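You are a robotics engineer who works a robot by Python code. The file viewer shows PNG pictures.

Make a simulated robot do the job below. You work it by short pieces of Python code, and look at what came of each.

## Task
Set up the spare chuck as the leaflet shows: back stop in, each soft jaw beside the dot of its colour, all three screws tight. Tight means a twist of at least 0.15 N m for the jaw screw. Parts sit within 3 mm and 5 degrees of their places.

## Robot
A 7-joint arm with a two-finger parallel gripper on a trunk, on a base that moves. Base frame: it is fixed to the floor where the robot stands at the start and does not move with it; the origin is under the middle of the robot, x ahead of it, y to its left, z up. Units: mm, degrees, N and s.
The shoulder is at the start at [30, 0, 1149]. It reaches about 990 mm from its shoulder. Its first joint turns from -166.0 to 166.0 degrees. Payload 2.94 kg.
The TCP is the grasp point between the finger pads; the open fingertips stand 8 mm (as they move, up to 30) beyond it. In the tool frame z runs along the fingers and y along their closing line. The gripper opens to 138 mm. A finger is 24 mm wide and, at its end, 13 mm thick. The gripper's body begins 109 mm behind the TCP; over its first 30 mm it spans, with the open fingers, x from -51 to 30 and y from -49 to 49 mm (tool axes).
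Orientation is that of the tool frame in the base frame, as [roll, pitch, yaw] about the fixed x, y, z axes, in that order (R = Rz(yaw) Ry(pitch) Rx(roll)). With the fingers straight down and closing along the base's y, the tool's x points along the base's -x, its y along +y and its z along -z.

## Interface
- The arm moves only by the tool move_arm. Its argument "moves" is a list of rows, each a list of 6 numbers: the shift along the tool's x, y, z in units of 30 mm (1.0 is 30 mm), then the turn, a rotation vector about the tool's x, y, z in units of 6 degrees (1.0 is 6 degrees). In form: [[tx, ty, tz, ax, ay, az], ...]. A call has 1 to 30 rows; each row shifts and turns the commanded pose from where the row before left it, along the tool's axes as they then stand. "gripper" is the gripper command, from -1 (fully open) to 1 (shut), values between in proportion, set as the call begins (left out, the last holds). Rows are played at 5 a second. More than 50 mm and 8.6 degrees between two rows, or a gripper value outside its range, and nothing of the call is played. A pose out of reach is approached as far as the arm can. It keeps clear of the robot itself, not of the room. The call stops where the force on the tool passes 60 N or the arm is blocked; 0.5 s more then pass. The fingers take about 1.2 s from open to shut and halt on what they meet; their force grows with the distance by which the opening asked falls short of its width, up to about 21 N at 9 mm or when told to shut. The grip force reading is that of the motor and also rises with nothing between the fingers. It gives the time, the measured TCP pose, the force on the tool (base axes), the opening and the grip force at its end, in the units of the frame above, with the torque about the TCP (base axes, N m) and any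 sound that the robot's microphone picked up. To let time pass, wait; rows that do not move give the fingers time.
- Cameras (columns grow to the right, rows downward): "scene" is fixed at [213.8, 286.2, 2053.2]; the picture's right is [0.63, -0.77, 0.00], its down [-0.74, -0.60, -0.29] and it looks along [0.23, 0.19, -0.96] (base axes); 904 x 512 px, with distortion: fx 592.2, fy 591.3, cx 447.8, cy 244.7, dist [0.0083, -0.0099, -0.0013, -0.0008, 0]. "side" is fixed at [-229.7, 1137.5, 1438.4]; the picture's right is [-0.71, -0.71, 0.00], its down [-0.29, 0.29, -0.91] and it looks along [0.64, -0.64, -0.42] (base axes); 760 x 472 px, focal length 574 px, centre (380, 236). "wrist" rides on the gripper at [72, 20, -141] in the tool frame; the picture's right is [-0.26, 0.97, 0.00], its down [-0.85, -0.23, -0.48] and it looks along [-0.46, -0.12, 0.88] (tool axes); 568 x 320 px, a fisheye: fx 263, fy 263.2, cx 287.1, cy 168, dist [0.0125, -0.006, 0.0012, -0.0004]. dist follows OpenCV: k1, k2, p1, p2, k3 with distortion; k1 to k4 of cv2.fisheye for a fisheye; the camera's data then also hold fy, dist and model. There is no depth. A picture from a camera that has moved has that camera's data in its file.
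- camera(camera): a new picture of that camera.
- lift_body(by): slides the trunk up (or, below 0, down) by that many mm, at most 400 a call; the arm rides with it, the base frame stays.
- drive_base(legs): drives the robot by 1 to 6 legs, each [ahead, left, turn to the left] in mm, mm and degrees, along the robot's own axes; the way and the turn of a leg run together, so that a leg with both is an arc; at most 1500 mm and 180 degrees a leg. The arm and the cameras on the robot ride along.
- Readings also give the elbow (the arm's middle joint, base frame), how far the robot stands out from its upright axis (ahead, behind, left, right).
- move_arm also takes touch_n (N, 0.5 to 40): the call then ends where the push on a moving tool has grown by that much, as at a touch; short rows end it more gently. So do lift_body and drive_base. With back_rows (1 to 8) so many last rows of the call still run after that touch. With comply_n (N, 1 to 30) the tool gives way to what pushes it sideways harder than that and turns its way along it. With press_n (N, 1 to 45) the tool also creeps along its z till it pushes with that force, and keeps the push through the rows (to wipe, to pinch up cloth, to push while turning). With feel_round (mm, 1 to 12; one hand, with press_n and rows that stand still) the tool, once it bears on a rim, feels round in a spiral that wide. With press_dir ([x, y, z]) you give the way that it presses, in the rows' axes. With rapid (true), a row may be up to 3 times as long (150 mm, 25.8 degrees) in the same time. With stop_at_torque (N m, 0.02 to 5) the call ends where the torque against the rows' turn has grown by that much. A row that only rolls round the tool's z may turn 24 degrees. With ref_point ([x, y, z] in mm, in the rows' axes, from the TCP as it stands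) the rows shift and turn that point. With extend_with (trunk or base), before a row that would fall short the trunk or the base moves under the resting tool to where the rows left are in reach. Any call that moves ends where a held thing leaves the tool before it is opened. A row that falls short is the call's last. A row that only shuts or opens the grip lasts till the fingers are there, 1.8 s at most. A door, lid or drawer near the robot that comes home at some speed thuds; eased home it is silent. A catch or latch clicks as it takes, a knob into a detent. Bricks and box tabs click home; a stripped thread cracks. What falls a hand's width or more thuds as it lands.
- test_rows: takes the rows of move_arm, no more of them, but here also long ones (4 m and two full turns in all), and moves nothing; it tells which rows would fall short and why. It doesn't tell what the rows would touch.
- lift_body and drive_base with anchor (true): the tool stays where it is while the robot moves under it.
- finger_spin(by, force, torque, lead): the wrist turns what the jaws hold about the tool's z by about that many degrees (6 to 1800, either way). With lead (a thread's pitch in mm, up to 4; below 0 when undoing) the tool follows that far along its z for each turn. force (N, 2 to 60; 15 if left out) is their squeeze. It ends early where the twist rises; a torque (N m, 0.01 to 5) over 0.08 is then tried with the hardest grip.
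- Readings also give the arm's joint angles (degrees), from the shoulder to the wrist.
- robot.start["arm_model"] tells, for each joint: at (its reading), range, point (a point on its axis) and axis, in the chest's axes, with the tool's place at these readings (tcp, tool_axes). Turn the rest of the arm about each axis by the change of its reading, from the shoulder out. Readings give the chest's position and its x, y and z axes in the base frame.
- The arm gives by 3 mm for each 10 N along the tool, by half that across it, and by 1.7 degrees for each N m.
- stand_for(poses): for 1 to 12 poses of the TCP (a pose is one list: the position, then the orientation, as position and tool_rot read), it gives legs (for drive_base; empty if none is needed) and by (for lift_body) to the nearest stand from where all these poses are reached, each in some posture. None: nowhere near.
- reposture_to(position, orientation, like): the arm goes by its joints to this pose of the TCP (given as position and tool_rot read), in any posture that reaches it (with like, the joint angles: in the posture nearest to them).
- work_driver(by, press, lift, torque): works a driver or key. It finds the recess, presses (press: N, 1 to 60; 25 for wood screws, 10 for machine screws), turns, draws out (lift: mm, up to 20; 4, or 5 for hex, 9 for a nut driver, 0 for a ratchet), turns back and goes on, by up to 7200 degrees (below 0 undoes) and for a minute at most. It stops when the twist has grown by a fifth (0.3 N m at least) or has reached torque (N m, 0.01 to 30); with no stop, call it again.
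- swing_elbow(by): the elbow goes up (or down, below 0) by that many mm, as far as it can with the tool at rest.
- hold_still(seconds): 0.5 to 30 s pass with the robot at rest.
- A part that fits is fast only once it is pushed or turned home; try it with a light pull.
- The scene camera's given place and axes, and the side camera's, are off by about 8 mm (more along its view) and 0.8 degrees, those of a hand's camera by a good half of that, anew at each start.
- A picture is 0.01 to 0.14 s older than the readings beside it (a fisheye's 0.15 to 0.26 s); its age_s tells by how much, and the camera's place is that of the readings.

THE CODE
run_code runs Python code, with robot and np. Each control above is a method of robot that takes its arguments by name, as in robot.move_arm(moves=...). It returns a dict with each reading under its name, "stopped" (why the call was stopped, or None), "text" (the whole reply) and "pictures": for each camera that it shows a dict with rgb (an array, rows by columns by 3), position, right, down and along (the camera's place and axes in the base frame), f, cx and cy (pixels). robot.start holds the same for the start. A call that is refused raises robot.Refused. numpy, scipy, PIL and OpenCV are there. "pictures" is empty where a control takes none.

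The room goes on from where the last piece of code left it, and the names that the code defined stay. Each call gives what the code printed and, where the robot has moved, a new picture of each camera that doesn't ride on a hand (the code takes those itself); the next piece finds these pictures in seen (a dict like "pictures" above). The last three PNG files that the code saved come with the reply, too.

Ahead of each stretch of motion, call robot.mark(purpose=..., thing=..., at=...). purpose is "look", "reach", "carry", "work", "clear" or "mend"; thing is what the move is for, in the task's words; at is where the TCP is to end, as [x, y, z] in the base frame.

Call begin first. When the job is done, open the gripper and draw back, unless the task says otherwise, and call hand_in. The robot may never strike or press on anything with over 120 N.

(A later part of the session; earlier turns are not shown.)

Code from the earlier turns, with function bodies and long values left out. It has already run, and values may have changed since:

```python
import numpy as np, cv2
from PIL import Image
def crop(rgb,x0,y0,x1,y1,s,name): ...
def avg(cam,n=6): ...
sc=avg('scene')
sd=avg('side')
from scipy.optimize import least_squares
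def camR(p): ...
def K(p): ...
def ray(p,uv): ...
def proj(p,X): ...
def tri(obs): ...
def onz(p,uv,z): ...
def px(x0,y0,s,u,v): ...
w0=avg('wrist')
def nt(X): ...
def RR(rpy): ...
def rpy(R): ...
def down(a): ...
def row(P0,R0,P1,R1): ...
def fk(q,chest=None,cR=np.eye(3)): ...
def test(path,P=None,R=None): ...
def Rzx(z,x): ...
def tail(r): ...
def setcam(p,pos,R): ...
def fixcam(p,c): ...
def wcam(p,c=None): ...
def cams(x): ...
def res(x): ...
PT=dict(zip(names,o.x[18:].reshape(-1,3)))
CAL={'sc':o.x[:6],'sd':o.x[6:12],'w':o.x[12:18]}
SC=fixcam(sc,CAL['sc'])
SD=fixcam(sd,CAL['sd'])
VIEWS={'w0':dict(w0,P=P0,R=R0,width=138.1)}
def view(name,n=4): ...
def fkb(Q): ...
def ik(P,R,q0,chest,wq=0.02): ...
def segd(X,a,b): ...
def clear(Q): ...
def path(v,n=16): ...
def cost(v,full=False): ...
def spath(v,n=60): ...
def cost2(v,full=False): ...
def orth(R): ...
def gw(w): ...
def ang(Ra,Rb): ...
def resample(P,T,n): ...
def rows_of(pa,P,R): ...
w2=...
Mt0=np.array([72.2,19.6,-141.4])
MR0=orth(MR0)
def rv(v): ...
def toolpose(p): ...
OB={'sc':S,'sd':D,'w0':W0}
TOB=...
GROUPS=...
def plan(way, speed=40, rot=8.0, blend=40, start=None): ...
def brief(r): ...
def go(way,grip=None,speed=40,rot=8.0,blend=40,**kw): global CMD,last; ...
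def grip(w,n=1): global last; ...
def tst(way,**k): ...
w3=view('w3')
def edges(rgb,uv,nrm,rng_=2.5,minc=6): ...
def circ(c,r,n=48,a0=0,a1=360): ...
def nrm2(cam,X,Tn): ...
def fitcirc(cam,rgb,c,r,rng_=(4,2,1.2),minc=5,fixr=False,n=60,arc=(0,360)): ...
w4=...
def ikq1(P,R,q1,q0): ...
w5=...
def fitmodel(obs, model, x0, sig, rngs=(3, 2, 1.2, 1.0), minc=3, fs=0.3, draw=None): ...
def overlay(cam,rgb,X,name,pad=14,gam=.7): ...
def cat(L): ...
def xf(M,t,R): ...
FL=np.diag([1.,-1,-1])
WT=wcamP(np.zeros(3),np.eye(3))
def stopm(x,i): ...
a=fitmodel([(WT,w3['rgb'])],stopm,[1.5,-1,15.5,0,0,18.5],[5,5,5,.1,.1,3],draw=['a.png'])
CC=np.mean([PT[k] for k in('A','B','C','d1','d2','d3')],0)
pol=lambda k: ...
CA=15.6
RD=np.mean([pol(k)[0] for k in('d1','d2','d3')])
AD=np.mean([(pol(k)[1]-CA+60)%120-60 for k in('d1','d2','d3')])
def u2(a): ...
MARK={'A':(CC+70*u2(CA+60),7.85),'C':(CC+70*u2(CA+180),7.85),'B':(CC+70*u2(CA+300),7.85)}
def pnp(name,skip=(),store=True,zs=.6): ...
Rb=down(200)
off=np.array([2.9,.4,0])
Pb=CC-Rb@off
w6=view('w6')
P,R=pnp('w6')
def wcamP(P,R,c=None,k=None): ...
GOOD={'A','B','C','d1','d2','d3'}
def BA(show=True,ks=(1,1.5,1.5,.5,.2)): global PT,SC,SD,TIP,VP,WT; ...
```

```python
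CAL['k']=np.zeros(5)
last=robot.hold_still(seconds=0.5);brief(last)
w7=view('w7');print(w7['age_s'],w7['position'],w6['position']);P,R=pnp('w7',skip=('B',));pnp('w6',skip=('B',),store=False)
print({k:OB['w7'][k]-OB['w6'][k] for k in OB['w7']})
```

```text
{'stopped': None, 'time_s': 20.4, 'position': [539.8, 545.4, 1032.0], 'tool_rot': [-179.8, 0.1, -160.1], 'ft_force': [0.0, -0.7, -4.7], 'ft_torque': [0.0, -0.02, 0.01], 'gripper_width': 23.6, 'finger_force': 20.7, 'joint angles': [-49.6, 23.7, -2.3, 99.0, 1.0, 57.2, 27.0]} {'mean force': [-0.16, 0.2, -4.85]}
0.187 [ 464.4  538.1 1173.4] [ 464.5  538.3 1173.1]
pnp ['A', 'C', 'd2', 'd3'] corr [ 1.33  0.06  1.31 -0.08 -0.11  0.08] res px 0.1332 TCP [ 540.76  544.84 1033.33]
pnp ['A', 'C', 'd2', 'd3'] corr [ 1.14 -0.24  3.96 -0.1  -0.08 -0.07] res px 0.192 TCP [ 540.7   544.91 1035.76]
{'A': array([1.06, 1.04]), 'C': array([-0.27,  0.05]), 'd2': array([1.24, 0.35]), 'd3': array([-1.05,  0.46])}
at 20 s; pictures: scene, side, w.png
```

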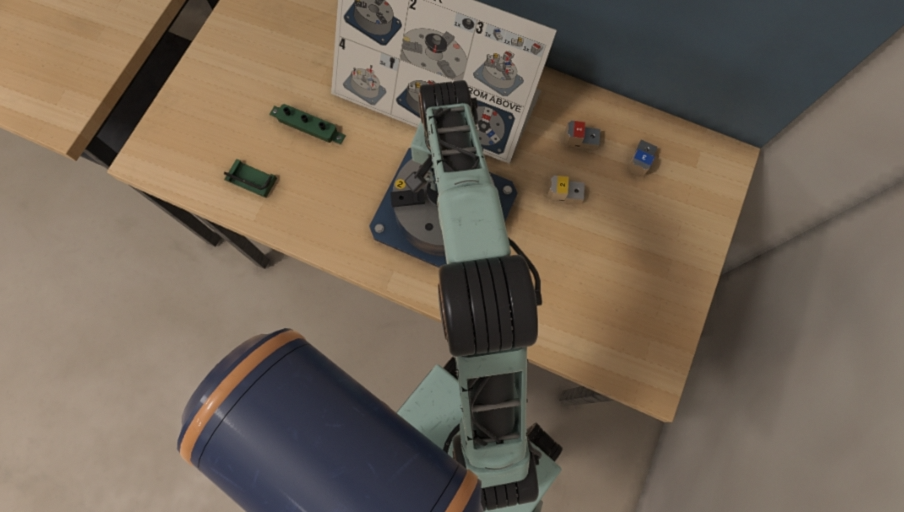

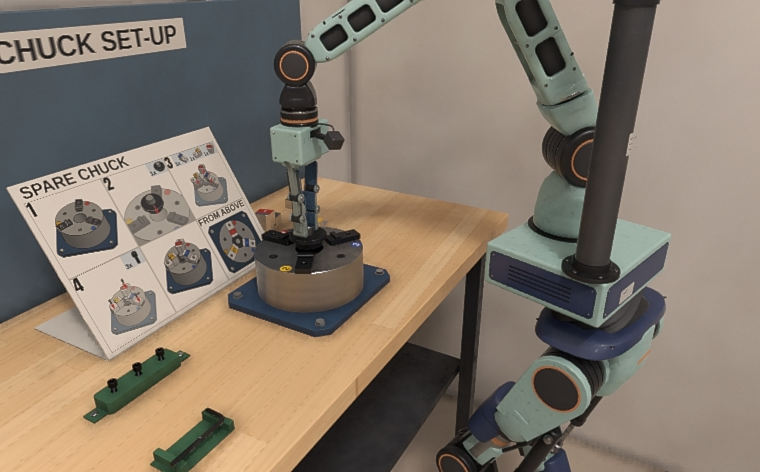

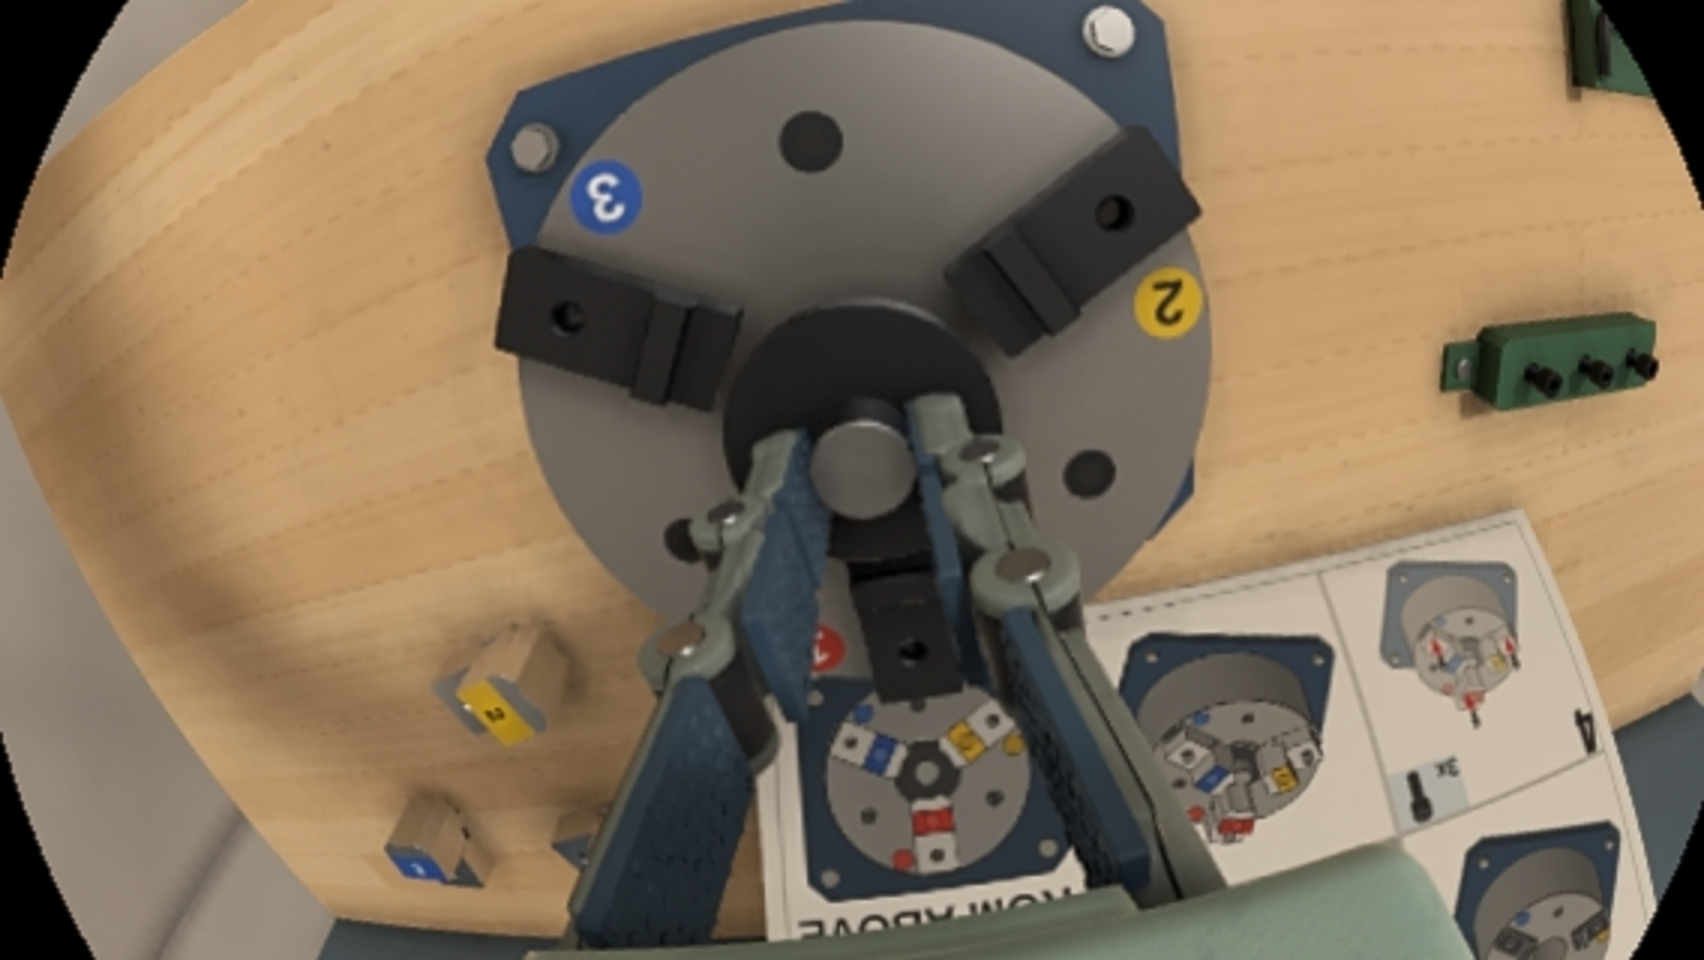

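```python
import inspect
OB['w7'].update({k:px(0,0,3,*v) for k,v in {'bnr':(531,147),'bnl':(1112,30),'h3':(568,317),'h2':(1114,213),'h1':(912,652),'j2':(495,714),'j3':(415,867),'r2':(1464,366),'s3':(1551,383),'s2':(1603,374),'s1':(1649,367),'lBL':(1523,510),'cB':(334,917)}.items()})
LOOSE={'w1':2,'w2':3,'w3':3,'w4':3,'w6':5,'w5':1.5}
def BA(show=True):
    global PT,VP,SC,SD,TIP,WT,CC,CA,MARK
    names=sorted(n for n in set().union(*[set(o) for o in OB.values()]) if sum(n in o for o in OB.values())>1)
    vs=[v for v in VIEWS if v in OB or any(t[1]==v for t in TOB)];tp={v:toolpose(VIEWS[v]) for v in vs};ws=sorted(set(t[4] for t in TOB))
    b=18;n0=b+6*len(vs)+len(ws)
    def un(x):
        VP={v:(tp[v][0]+x[b+6*i:b+3+6*i],tp[v][1]@rv(x[b+3+6*i:b+6+6*i])) for i,v in enumerate(vs)}
        C={'sc':fixcam(sc,x[:6]),'sd':fixcam(sd,x[6:12])};C.update({v:wcamP(*VP[v],x[12:18]) for v in vs})
        return VP,C,dict(zip(ws,x[n0-len(ws):n0])),x[n0:].reshape(-1,3)
    x0=np.r_[CAL['sc'],CAL['sd'],CAL['w'],np.zeros(6*len(vs)),[8 if w==138 else 28 for w in ws]]
    _,C,_,_=un(x0);X0=np.array([tri([(C[c],OB[c][n]) for c in OB if n in OB[c]])[0] for n in names])
    II={c:[i for i,n in enumerate(names) if n in OB[c]] for c in OB};UV={c:np.array([OB[c][names[i]] for i in II[c]]) for c in OB}
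    SG={c:np.array([.15 if names[i] in GOOD else .4 for i in II[c]])[:,None] for c in OB}
    PS=np.concatenate([np.array([.6,.6,.5,.1,.1,.1])*LOOSE.get(v,1) for v in vs])
    def res(x):
        VP,C,tip,X=un(x);r=[((proj(C[c],X[II[c]])-UV[c])/SG[c]).ravel() for c in OB if II[c]]
        for c,v,uv,t,w in TOB: r.append((proj(C[c],VP[v][0]+VP[v][1]@np.r_[t,tip[w]])-uv)/0.8)
        r.append(x[:b]/np.array([6,6,6,.6,.6,.6]*2+[3,3,3,.3,.3,.3]));r.append(x[b:b+6*len(vs)]/PS);r.append([(tip[138]-8)/1])
        for g in GROUPS:
            z=np.array([X[names.index(n),2] for n in g if n in names]);r.append((z-z.mean())/.15)
        return np.concatenate(r)
    o=least_squares(res,np.r_[x0,X0.ravel()],loss='soft_l1',x_scale='jac')
    VP,C,TIP,X=un(o.x);PT=dict(zip(names,X));CAL.update({'sc':o.x[:6],'sd':o.x[6:12],'w':o.x[12:18]});SC=C['sc'];SD=C['sd'];WT=wcamP(np.zeros(3),np.eye(3))
    sg=np.sqrt(np.diag(np.linalg.inv(o.jac.T@o.jac)))
    print('w',o.x[12:18],'sig',sg[12:b],'rms',np.sqrt(np.mean(o.fun**2)),TIP)
    for c in OB:
        if II[c]:
            e=np.linalg.norm(proj(C[c],X[II[c]])-UV[c],axis=1);print(c,o.x[b+6*vs.index(c):][:6] if c in vs else '',round(e.mean(),2),[(names[i],float(round(k,1))) for i,k in zip(II[c],e) if k>.8])
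    for i,n in enumerate(names):
        if show is True or (show and n in show): print(n,PT[n],sg[n0+3*i:n0+3*i+3])
    CC=np.mean([PT[k] for k in GOOD],0);CA=np.mean([(pol(k)[1]-60)%120 for k in 'ABC']);RA=np.mean([pol(k)[0] for k in 'ABC'])
    RD=np.mean([pol(k)[0] for k in('d1','d2','d3')]);AD=np.mean([(pol(k)[1]-CA+60)%120-60 for k in('d1','d2','d3')]);print('chuck',CC,CA,RA,RD,AD)
    MARK={'A':(CC+RA*u2(CA+60),7.85),'C':(CC+RA*u2(CA+180),7.85),'B':(CC+RA*u2(CA+300),7.85)};MARK.update({'d%d'%(i+1):(CC+RD*u2(CA+AD+120*i),9.85) for i in range(3)})
BA(['knob','j1','j2','j3','h1','h2','h3','j2h'])
b=fitmodel([(WT,w7['rgb'])],stopm,[2.5,0,16.8,0,0,16.5],[5,5,.3,.3,.5,.5],rngs=(2,1.2,1))
P,R=pnp('w7',skip=('B',));err=P+R@np.array([b[0],b[1],53])-CC;print('spigot err',err)
```

```text
w [ 4.26  0.8  -0.22  0.16 -0.09 -0.19] sig [0.48 0.44 1.17 0.1  0.09 0.1 ] rms 0.7416526074067205 {50: np.float64(28.960542384256463), 138: np.float64(7.785681387291558)}
sc  0.31 []
sd  0.31 []
w0 [ 0.13  0.23  0.19  0.05 -0.07 -0.01] 0.5 [('cR', 1.2), ('knob', 1.4), ('r1', 0.9)]
w1 [-1.06 -1.01  0.56 -0.04 -0.    0.14] 0.38 [('h2', 1.0), ('r1', 1.0)]
w2 [-0.12  0.25 -0.92  0.04  0.39  0.11] 0.21 []
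w5 [ 0.09 -0.07 -0.31  0.07  0.12 -0.03] 0.2 []
w3 [-2.42  0.51 -0.27  0.06  0.08  0.05] 0.15 []
w4 [ 0.02 -0.2  -1.61 -0.04 -0.06  0.18] 0.28 []
w6 [-0.1  -0.02  3.05  0.13  0.05 -0.15] 0.21 []
w7 [ 0.2   0.04  0.05 -0.08  0.01 -0.04] 0.2 []
h1 [614.64 566.1  981.21] [0.91 0.65 1.37]
h2 [477.07 601.25 981.22] [0.7  0.64 1.37]
h3 [515.12 464.86 981.2 ] [0.68 0.58 1.37]
j1 [843.13 432.81 923.76] [1.32 0.92 1.48]
j2 [720.99 385.4  923.8 ] [1.03 0.77 1.46]
j2h [740.33 358.62 900.61] [1.22 0.97 1.65]
j3 [876.53 291.78 923.82] [1.44 1.   1.48]
knob [612.18 101.6  914.47] [1.18 0.92 2.1 ]
chuck [536.03 544.17 971.26] 15.6454460499068 69.99352487924659 87.9311539044615 -21.32282793243556
fit [ 2.66 -0.13 16.97 -0.    0.14 15.93] sg [0.07 0.07 0.18 0.25 0.27 0.29] n 90 med 0.18 inl 0.8
pnp ['A', 'C', 'd2', 'd3'] corr [ 0.11  0.02 -0.05 -0.01 -0.03  0.04] res px 0.0552 TCP [ 539.53  544.79 1031.98]
spigot err [ 1.17 -0.49  7.71]
at 20 s; pictures: none, as the robot has not moved
```

```python
CMD=[P.copy(),R.copy()]
Pt=P+np.array([-1.0,.35,0])
go([([Pt[0],Pt[1],1027],Rb),([Pt[0],Pt[1],1007],Rb)],speed=3,blend=1,touch_n=8)
```

```text
{'stopped': "stopped in row 10: the force on the tool changed by as much as was asked; the commanded pose now lies on the row's line, as far along as the tool got", 'time_s': 23.1, 'position': [539.0, 546.2, 1010.9], 'tool_rot': [-179.9, 0.1, -160.1], 'ft_force': [0.5, 0.0, -2.2], 'ft_torque': [0.08, -0.04, 0.01], 'gripper_width': 23.6, 'finger_force': 20.7, 'joint angles': [-49.5, 25.3, -2.1, 100.5, 1.1, 54.1, 27.0]} {"joints allow a turn about the tool's z of": [190.0, -250.0], 'stopped in row 10': "the force on the tool changed by as much as was asked; the commanded pose now lies on the row's line, as far along as the tool got"}
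rows 10 err [0.47 1.06 3.9 ] 0.17
at 23 s; pictures: scene, side
```

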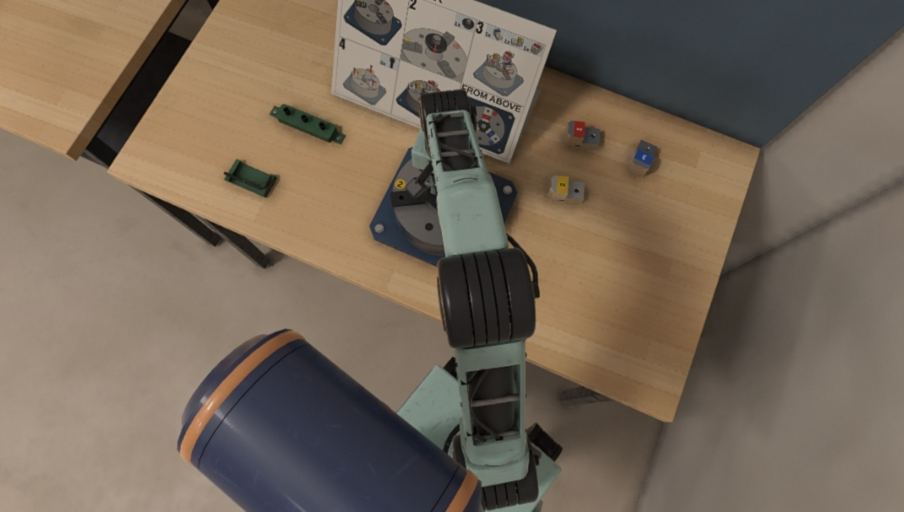

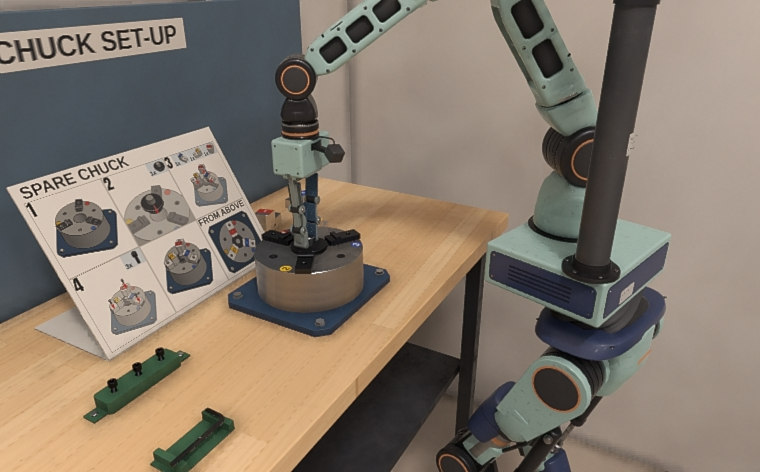

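```python
def go(way,grip=None,speed=40,rot=8.0,blend=40,settle=0,**kw):
    global last,CMD
    pa=plan(way,speed,rot,blend);rows=rows_of(pa,*CMD)+[[0]*6]*settle
    if grip is not None: kw['gripper']=gw(grip)
    for i in range(0,len(rows),30):
        last=robot.move_arm(moves=rows[i:i+30],**kw)
        if last['stopped']: break
    if last['stopped']: CMD=[np.array(last['position']),way[-1][1] if ang(way[-1][1],RR(last['tool_rot']))<1 else RR(last['tool_rot'])]
    else: CMD=[np.array(way[-1][0],float),way[-1][1]]
    brief(last);print('rows',len(rows),'err',np.array(last['position'])-way[-1][0],round(ang(RR(last['tool_rot']),way[-1][1]),2));return last
JT={1:305.5,2:305.8,3:10.8}
JG={i:PT['j%d'%i]+4*u2(JT[i]) for i in JT}
def atz(P,z): return np.array([P[0],P[1],z],float)
robot.mark(purpose='clear',thing='back stop',at=[539,546,1050])
grip(38)
way=[(atz(CMD[0],1055),Rb),(atz(JG[2],1045),down(JT[2]-10)),(atz(JG[2],975),down(JT[2]))]
t=tst(way);print(t)
if 'every' in t:
    robot.mark(purpose='reach',thing='yellow soft jaw',at=list(atz(JG[2],929)))
    go(way,grip=56,settle=2)
    w8=view('w8');print(toolpose(w8)[0])
```

```text
{'stopped': None, 'time_s': 24.3, 'position': [539.3, 545.2, 1010.1], 'tool_rot': [-179.9, 0.1, -160.1], 'ft_force': [0.2, 0.2, -0.7], 'ft_torque': [0.0, 0.02, 0.01], 'gripper_width': 38.5, 'finger_force': 0.1, 'joint angles': [-49.5, 25.3, -2.1, 100.6, 1.1, 54.0, 27.0]} {'mean force': [0.35, 0.11, -0.22], "joints allow a turn about the tool's z of": [190.0, -250.0]}
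every row is in reach
{'stopped': None, 'time_s': 27.9, 'position': [723.3, 381.2, 974.4], 'tool_rot': [-179.9, 0.1, -53.9], 'ft_force': [0.5, -0.2, 0.6], 'ft_torque': [0.0, -0.01, 0.04], 'gripper_width': 56.3, 'finger_force': 0.0, 'joint angles': [-11.5, 37.4, 14.0, 88.1, -10.1, 55.8, -97.7]} {'mean force': [0.37, -0.31, -0.36], "joints allow a turn about the tool's z of": [310.0, -100.0]}
rows 18 err [-0.03 -0.95 -0.6 ] 0.33
[723.11 380.91 974.27]
at 28 s; pictures: scene, side, w.png
```

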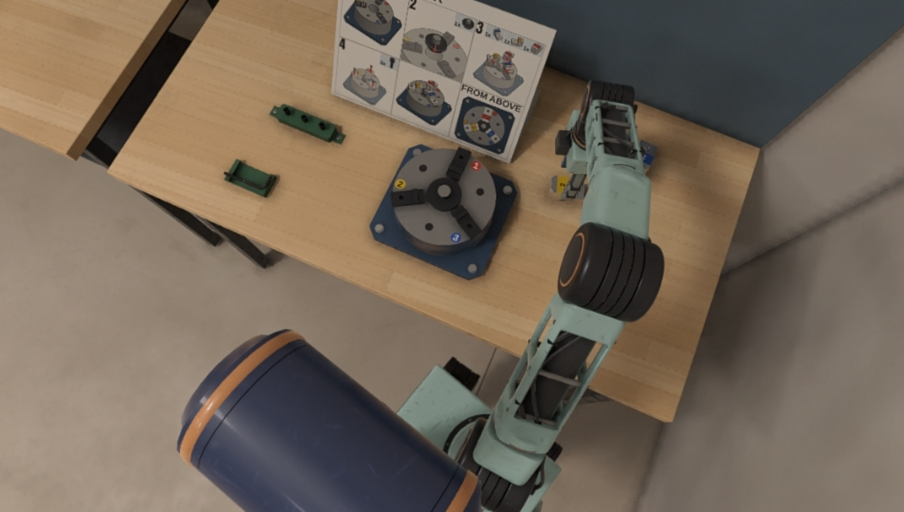

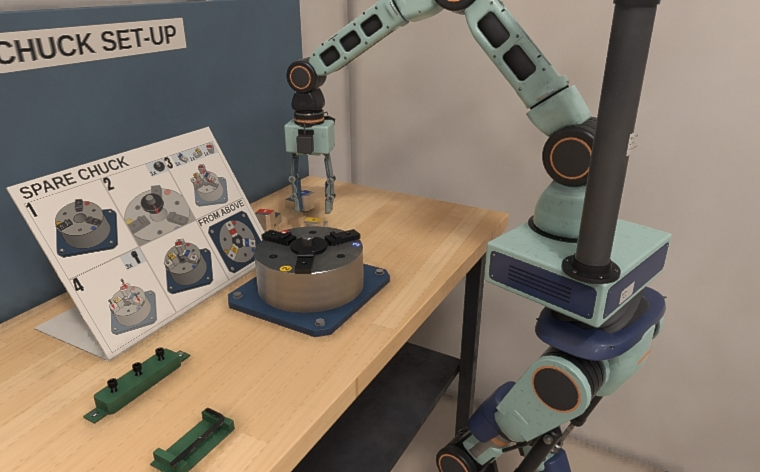

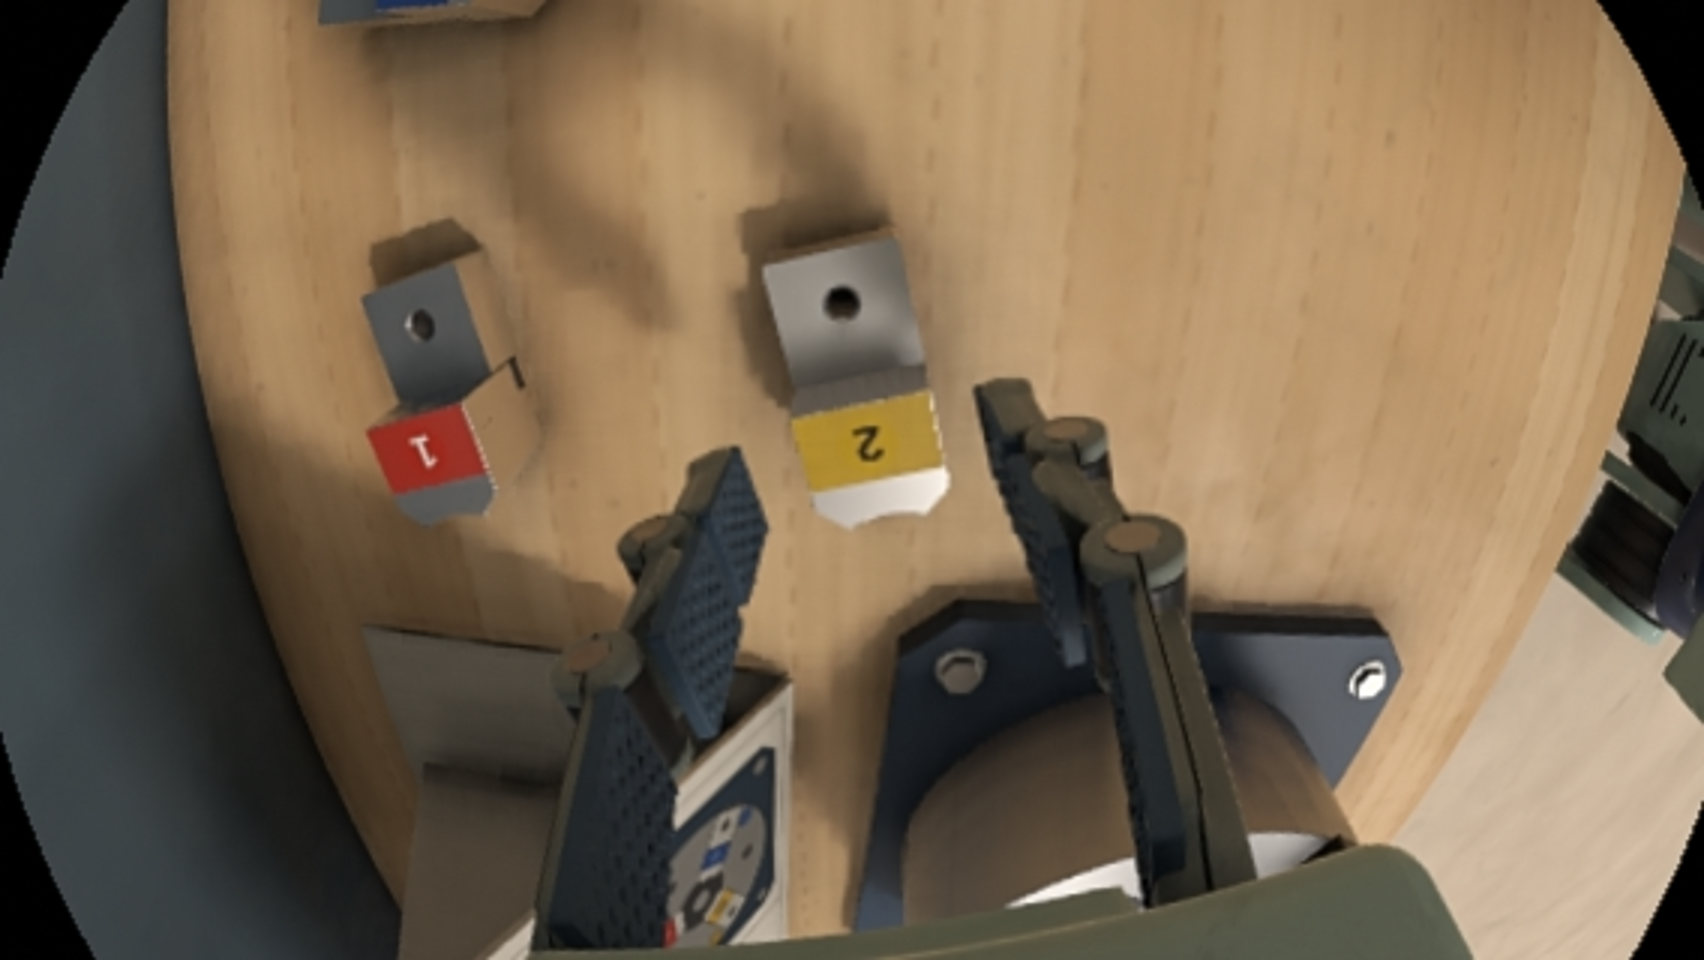

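```python
OB['w8']={k:px(0,0,3,*v) for k,v in {'j2':(868,443),'j2h':(842,302),'j1':(424,450),'j1h':(420,325),'bfr':(961,677),'bnr':(1370,682),'lBR':(792,680)}.items()}
TOB+=[('w8','w8',px(0,0,3,738,446),[12,-28.1],56),('w8','w8',px(0,0,3,769,526),[-12,-28.1],56),('w8','w8',px(0,0,3,974,389),[12,28.1],56)]
BA(['j1','j2','j3','j1h','j2h','j3h','h1','h2','h3'])
W8=wcamP(*VP['w8']);W2=wcamP(*VP['w2']);W4=wcamP(*VP['w4'])
def Rz(a): return rv([0,0,a])
for nm,a,b in [('tailR',(897,236),(441,530)),('tailL',(762,267),(492,620)),('wallR',(930,389),(606,453)),('wallL',(791,419),(646,559)),('patchR',(945,465),(661,394)),('patchL',(810,494),(703,492)),('footR',(923,364),(541,425))]:
    X,e=tri([(W8,px(0,0,3,*a)),(W2,px(410,70,6,*b))]);print(nm,Rz(JT[2]).T@(X-PT['j2h']),e)
def line(a,b,n=10,m=.12):
    a=np.array(a,float);b=np.array(b,float);s=np.linspace(m,1-m,n)[:,None];return a+s*(b-a),np.tile((b-a)/np.linalg.norm(b-a),(n,1))
crop(w8['rgb'],240,65,330,185,9,'a.png');crop(w2['rgb'],465,115,540,180,14,'b.png')
```

```text
w [ 4.37  0.62 -0.31  0.14 -0.08 -0.17] sig [0.42 0.4  1.15 0.09 0.09 0.1 ] rms 0.7439320121059266 {50: np.float64(28.74168727288433), 56: np.float64(27.471423939901193), 138: np.float64(7.78825049148884)}
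sc  0.32 []
sd  0.32 []
w0 [ 0.11  0.18  0.14  0.06 -0.06 -0.01] 0.5 [('cR', 1.2), ('knob', 1.4), ('r1', 0.8)]
w1 [-1.13 -1.07  0.54 -0.02  0.    0.12] 0.38 [('h2', 1.0), ('r1', 1.0)]
w2 [-0.22  0.19 -0.76 -0.01  0.41  0.07] 0.25 []
w5 [ 0.09 -0.12 -0.25  0.09  0.13 -0.04] 0.2 []
w3 [-2.54  0.56  0.    0.04  0.07  0.02] 0.15 []
w4 [-0.14 -0.12 -1.45 -0.03 -0.07  0.15] 0.31 []
w6 [-0.13 -0.06  3.1   0.15  0.05 -0.16] 0.22 []
w7 [ 0.18 -0.02  0.08 -0.06  0.01 -0.05] 0.21 []
w8 [ 0.08  0.13 -0.05 -0.02 -0.01  0.06] 0.21 []
h1 [614.63 565.86 981.37] [0.69 0.52 1.31]
h2 [477.05 600.99 981.37] [0.53 0.55 1.3 ]
h3 [515.11 464.62 981.35] [0.49 0.48 1.31]
j1 [842.88 432.7  924.33] [0.72 0.68 1.32]
j1h [860.92 404.94 901.89] [0.84 0.77 1.42]
j2 [720.74 385.44 924.36] [0.54 0.53 1.31]
j2h [739.27 357.68 901.9 ] [0.6  0.59 1.41]
j3 [876.2  291.71 924.38] [0.98 0.77 1.32]
j3h [911.48 299.13 901.88] [1.28 1.06 1.42]
chuck [536.02 543.93 971.4 ] 15.65057593007108 69.9956764125892 87.93039438955918 -21.321907963970318
tailR [ 14.54 -19.33   0.98] [0.21, 0.21]
tailL [15.19 18.35 -0.5 ] [0.25, 0.25]
wallR [-23.35 -18.    21.63] [0.24, 0.24]
wallL [-21.64  19.21  21.78] [0.21, 0.21]
patchR [-44.04 -17.08  22.48] [0.84, 0.84]
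patchL [-44.72  20.94  20.54] [0.32, 0.32]
footR [-21.8  -17.54   0.87] [1.11, 1.11]
at 28 s; pictures: a.png, b.png
```

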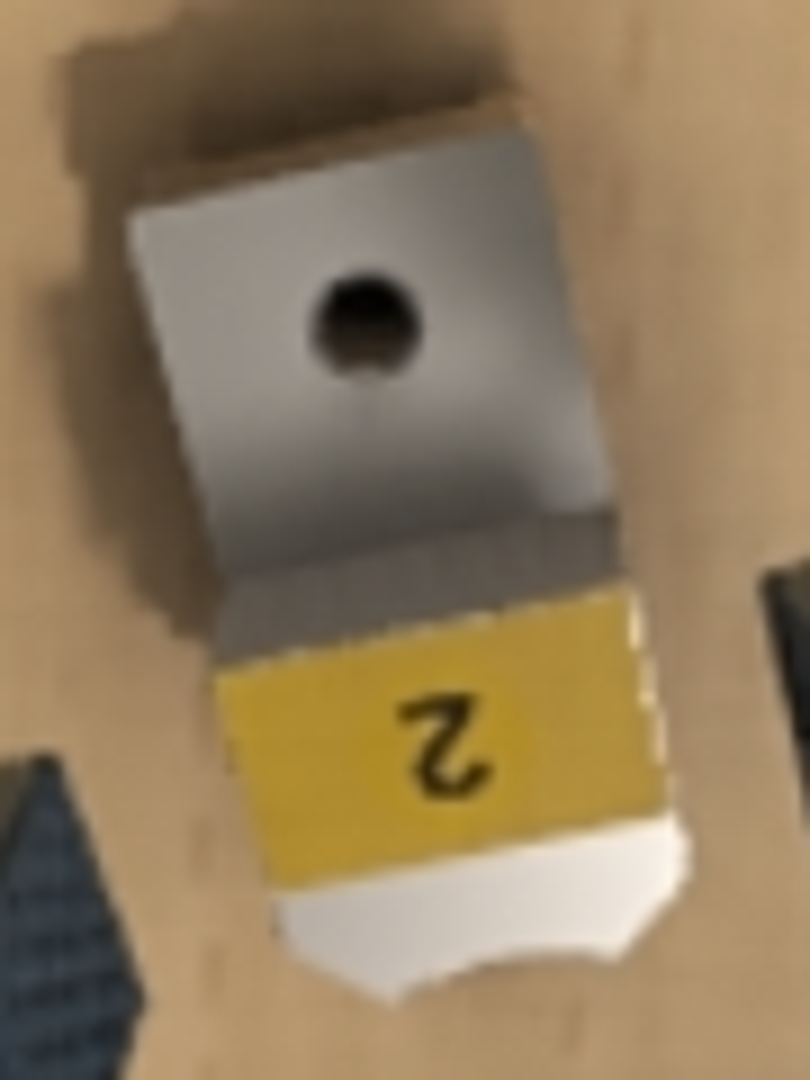

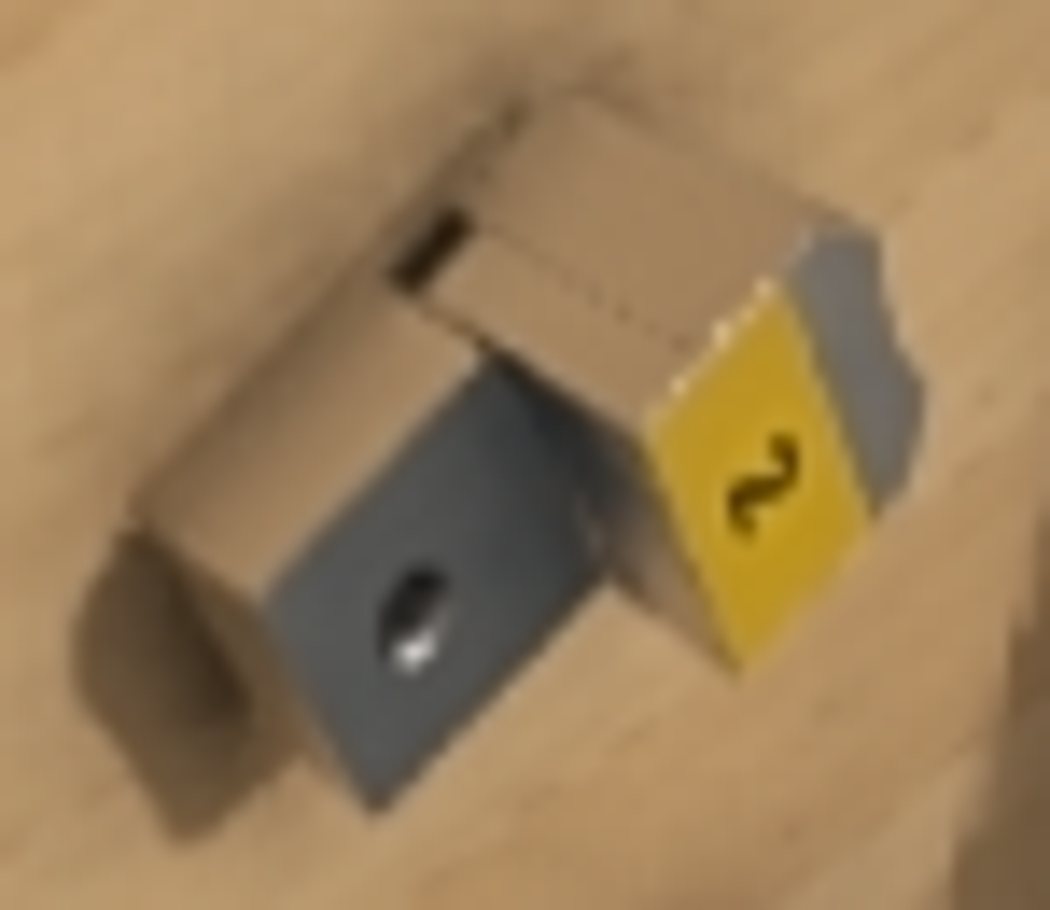

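```python
def jawM(d,nose=True):
    W,Lt,Lw,H,Lp,rh=d[:6];w=W/2
    L=[line([Lt,-w,0],[Lt,w,0],14),line([Lt,w,0],[-Lw,w,0],12),line([Lt,-w,0],[-Lw,-w,0],12),circ([0,0,0],rh,20),
       line([-Lw,-w,H],[-Lw,w,H],14),line([-Lw-Lp,-w,H],[-Lw-Lp,w,H],14),line([-Lw,w,H],[-Lw-Lp,w,H],8),line([-Lw,-w,H],[-Lw-Lp,-w,H],8)]
    return cat(L)
def m(x,i):
    M=jawM(x[7:]);return cat([xf(M,[x[0],x[1],x[6]],Rz(x[2])),xf(M,[x[3],x[4],x[6]],Rz(x[5]))])
x=fitmodel([(W8,w8['rgb']),(W2,w2['rgb']),(W4,w4['rgb'])],m,[739.3,357.7,304,860.9,404.9,303.5,901.9,37.6,15,22.4,22,22,4.7],[3]*13,rngs=(1.5,1.2,1),draw=['a.png'])
JD=x[7:];JP={2:(np.array([x[0],x[1],x[6]]),x[2]),1:(np.array([x[3],x[4],x[6]]),x[5])}
# groove and bottom on the near side face seen in w2
def onplane(cam,uv,p,n):
    d=ray(cam,uv);o=np.array(cam['position']);return o+d*((np.array(p)-o)@n)/(d@n)
Rj=Rz(JP[2][1])
for uv in [(388,272),(410,293),(452,208),(472,225),(125,512),(482,350),(645,430),(262,603),(690,350)]:
    print(uv,Rj.T@(onplane(W2,px(465,115,14,*uv),JP[2][0]-Rj[:,1]*JD[0]/2,Rj[:,1])-JP[2][0]))
def rect(cam,rgb,O,R,xr,yr,s=10,gam=.55):
    xs=np.arange(xr[0],xr[1],1/s)+.5/s;ys=np.arange(yr[1],yr[0],-1/s)-.5/s;X,Y=np.meshgrid(xs,ys)
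    uv=proj(cam,np.c_[X.ravel(),Y.ravel(),0*X.ravel()]@R.T+O).reshape(*X.shape,2).astype(np.float32)
    im=cv2.remap((255*(rgb/255.)**gam).astype(np.uint8),uv[...,0],uv[...,1],cv2.INTER_CUBIC)
    for v in range(int(np.ceil(xr[0]/5))*5,int(xr[1]),5):
        u=int((v-xr[0])*s);cv2.line(im,(u,0),(u,8),(0,255,0),1)
        if v%10==0: cv2.putText(im,str(v),(u-10,22),0,.45,(0,255,0),1)
        for y in range(int(np.ceil(yr[0]/5))*5,int(yr[1]),5): cv2.circle(im,(u,int((yr[1]-y)*s)),2 if y==0 else 1,(255,0,0) if y==0 else (0,255,0),-1)
    return im
W7=wcamP(*VP['w7']);W5=wcamP(*VP['w5'])
ims=[[rect(c,v['rgb'],CC+[0,0,z],Rz(CA+a),(30,110),(-20,20),8) for z in (10,14)] for c,v,a in ((W7,w7,120),(W7,w7,240),(W5,w5,240),(W5,w5,0))]
Image.fromarray(np.vstack([np.hstack(r) for r in ims])).save('b.png')
```

```text
fit [738.97 358.07 304.16 860.55 405.11 301.55 901.79  37.69  15.76  21.77  22.22  22.55   4.94] sg [0.07 0.08 0.16 0.09 0.1  0.22 0.09 0.08 0.11 0.11 0.13 0.08 0.06] n 559 med 0.16 inl 0.87
a.png origin 106 64 scale 4
(388, 272) [-21.51 -18.85 -18.05]
(410, 293) [-20.84 -18.85 -13.63]
(452, 208) [-31.47 -18.85 -17.42]
(472, 225) [-30.98 -18.85 -13.61]
(125, 512) [ 16.61 -18.85 -21.9 ]
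(482, 350) [-19.85 -18.85  -0.73]
(645, 430) [-22.28 -18.85  22.34]
(262, 603) [ 15.3  -18.85   1.01]
(690, 350) [-31.88 -18.85  19.87]
at 28 s; pictures: a.png, b.png
```

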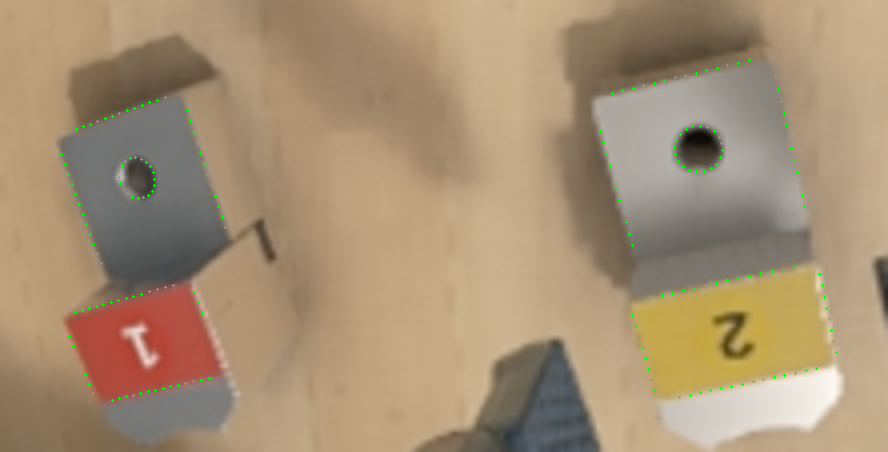

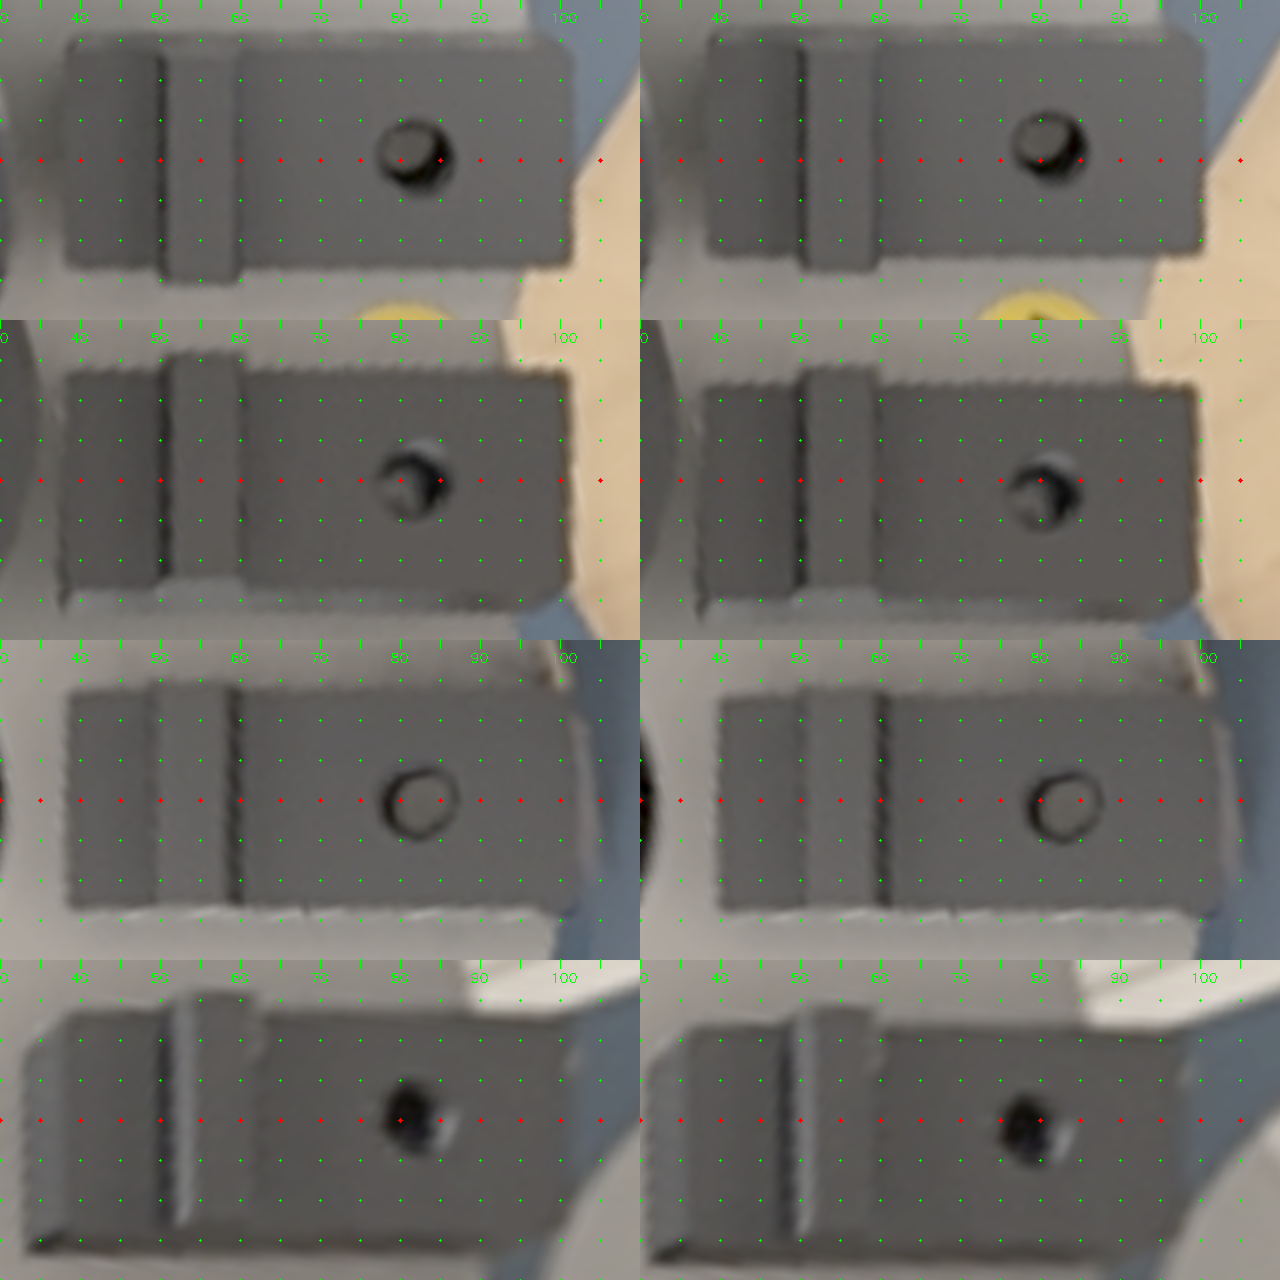

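```python
CMD=list(VP['w8'])
h,a=JP[2];Pg=atz(h-28*u2(a),928.5)
robot.mark(purpose='reach',thing='yellow soft jaw',at=list(Pg))
go([(atz(Pg,955),down(a)),(Pg,down(a))],speed=18,settle=1)
if not last['stopped']:
    grip(0,2)
    w9=view('w9')
    def inhand(p,x0,sig=(2,2,1,1.5,.7,1.5),draw='a.png',flip=0):
        x=fitmodel([(WT,p['rgb'])],lambda x,i:xf(jawM(JD),x[:3],FL@Rz(flip+x[3])@rv([x[4],x[5],0])),x0,sig,rngs=(2,1.2,1),draw=[draw])
        return x[:3],FL@Rz(flip+x[3])@rv([x[4],x[5],0])
    IH=inhand(w9,[28,0,26.7,0,0,0])
```

```text
{'stopped': None, 'time_s': 29.1, 'position': [722.3, 382.3, 926.6], 'tool_rot': [179.8, 0.2, -55.8], 'ft_force': [-0.1, -0.9, -0.7], 'ft_torque': [0.01, 0.01, -0.01], 'gripper_width': 56.3, 'finger_force': 0.1, 'joint angles': [-13.3, 41.3, 11.3, 89.5, -9.5, 50.3, -96.2]} {"joints allow a turn about the tool's z of": [310.0, -110.0]}
rows 5 err [-0.95  1.06 -1.9 ] 0.29
{'stopped': None, 'time_s': 30.1, 'position': [722.7, 381.8, 927.1], 'tool_rot': [179.8, 0.2, -55.8], 'ft_force': [-0.8, 0.9, 0.1], 'ft_torque': [0.05, -0.04, 0.01], 'gripper_width': 37.9, 'finger_force': 20.8, 'joint angles': [-13.2, 41.3, 11.4, 89.4, -9.5, 50.3, -96.3]} {'mean force': [-0.53, 0.13, 0.18], "joints allow a turn about the tool's z of": [310.0, -110.0]}
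fit [26.96  0.28 26.53 -0.95  0.81  0.84] sg [0.1  0.06 0.21 0.25 0.42 0.34] n 91 med 0.26 inl 0.75
a.png origin 232 76 scale 8
at 30 s; pictures: scene, side, w.png, a.png
```

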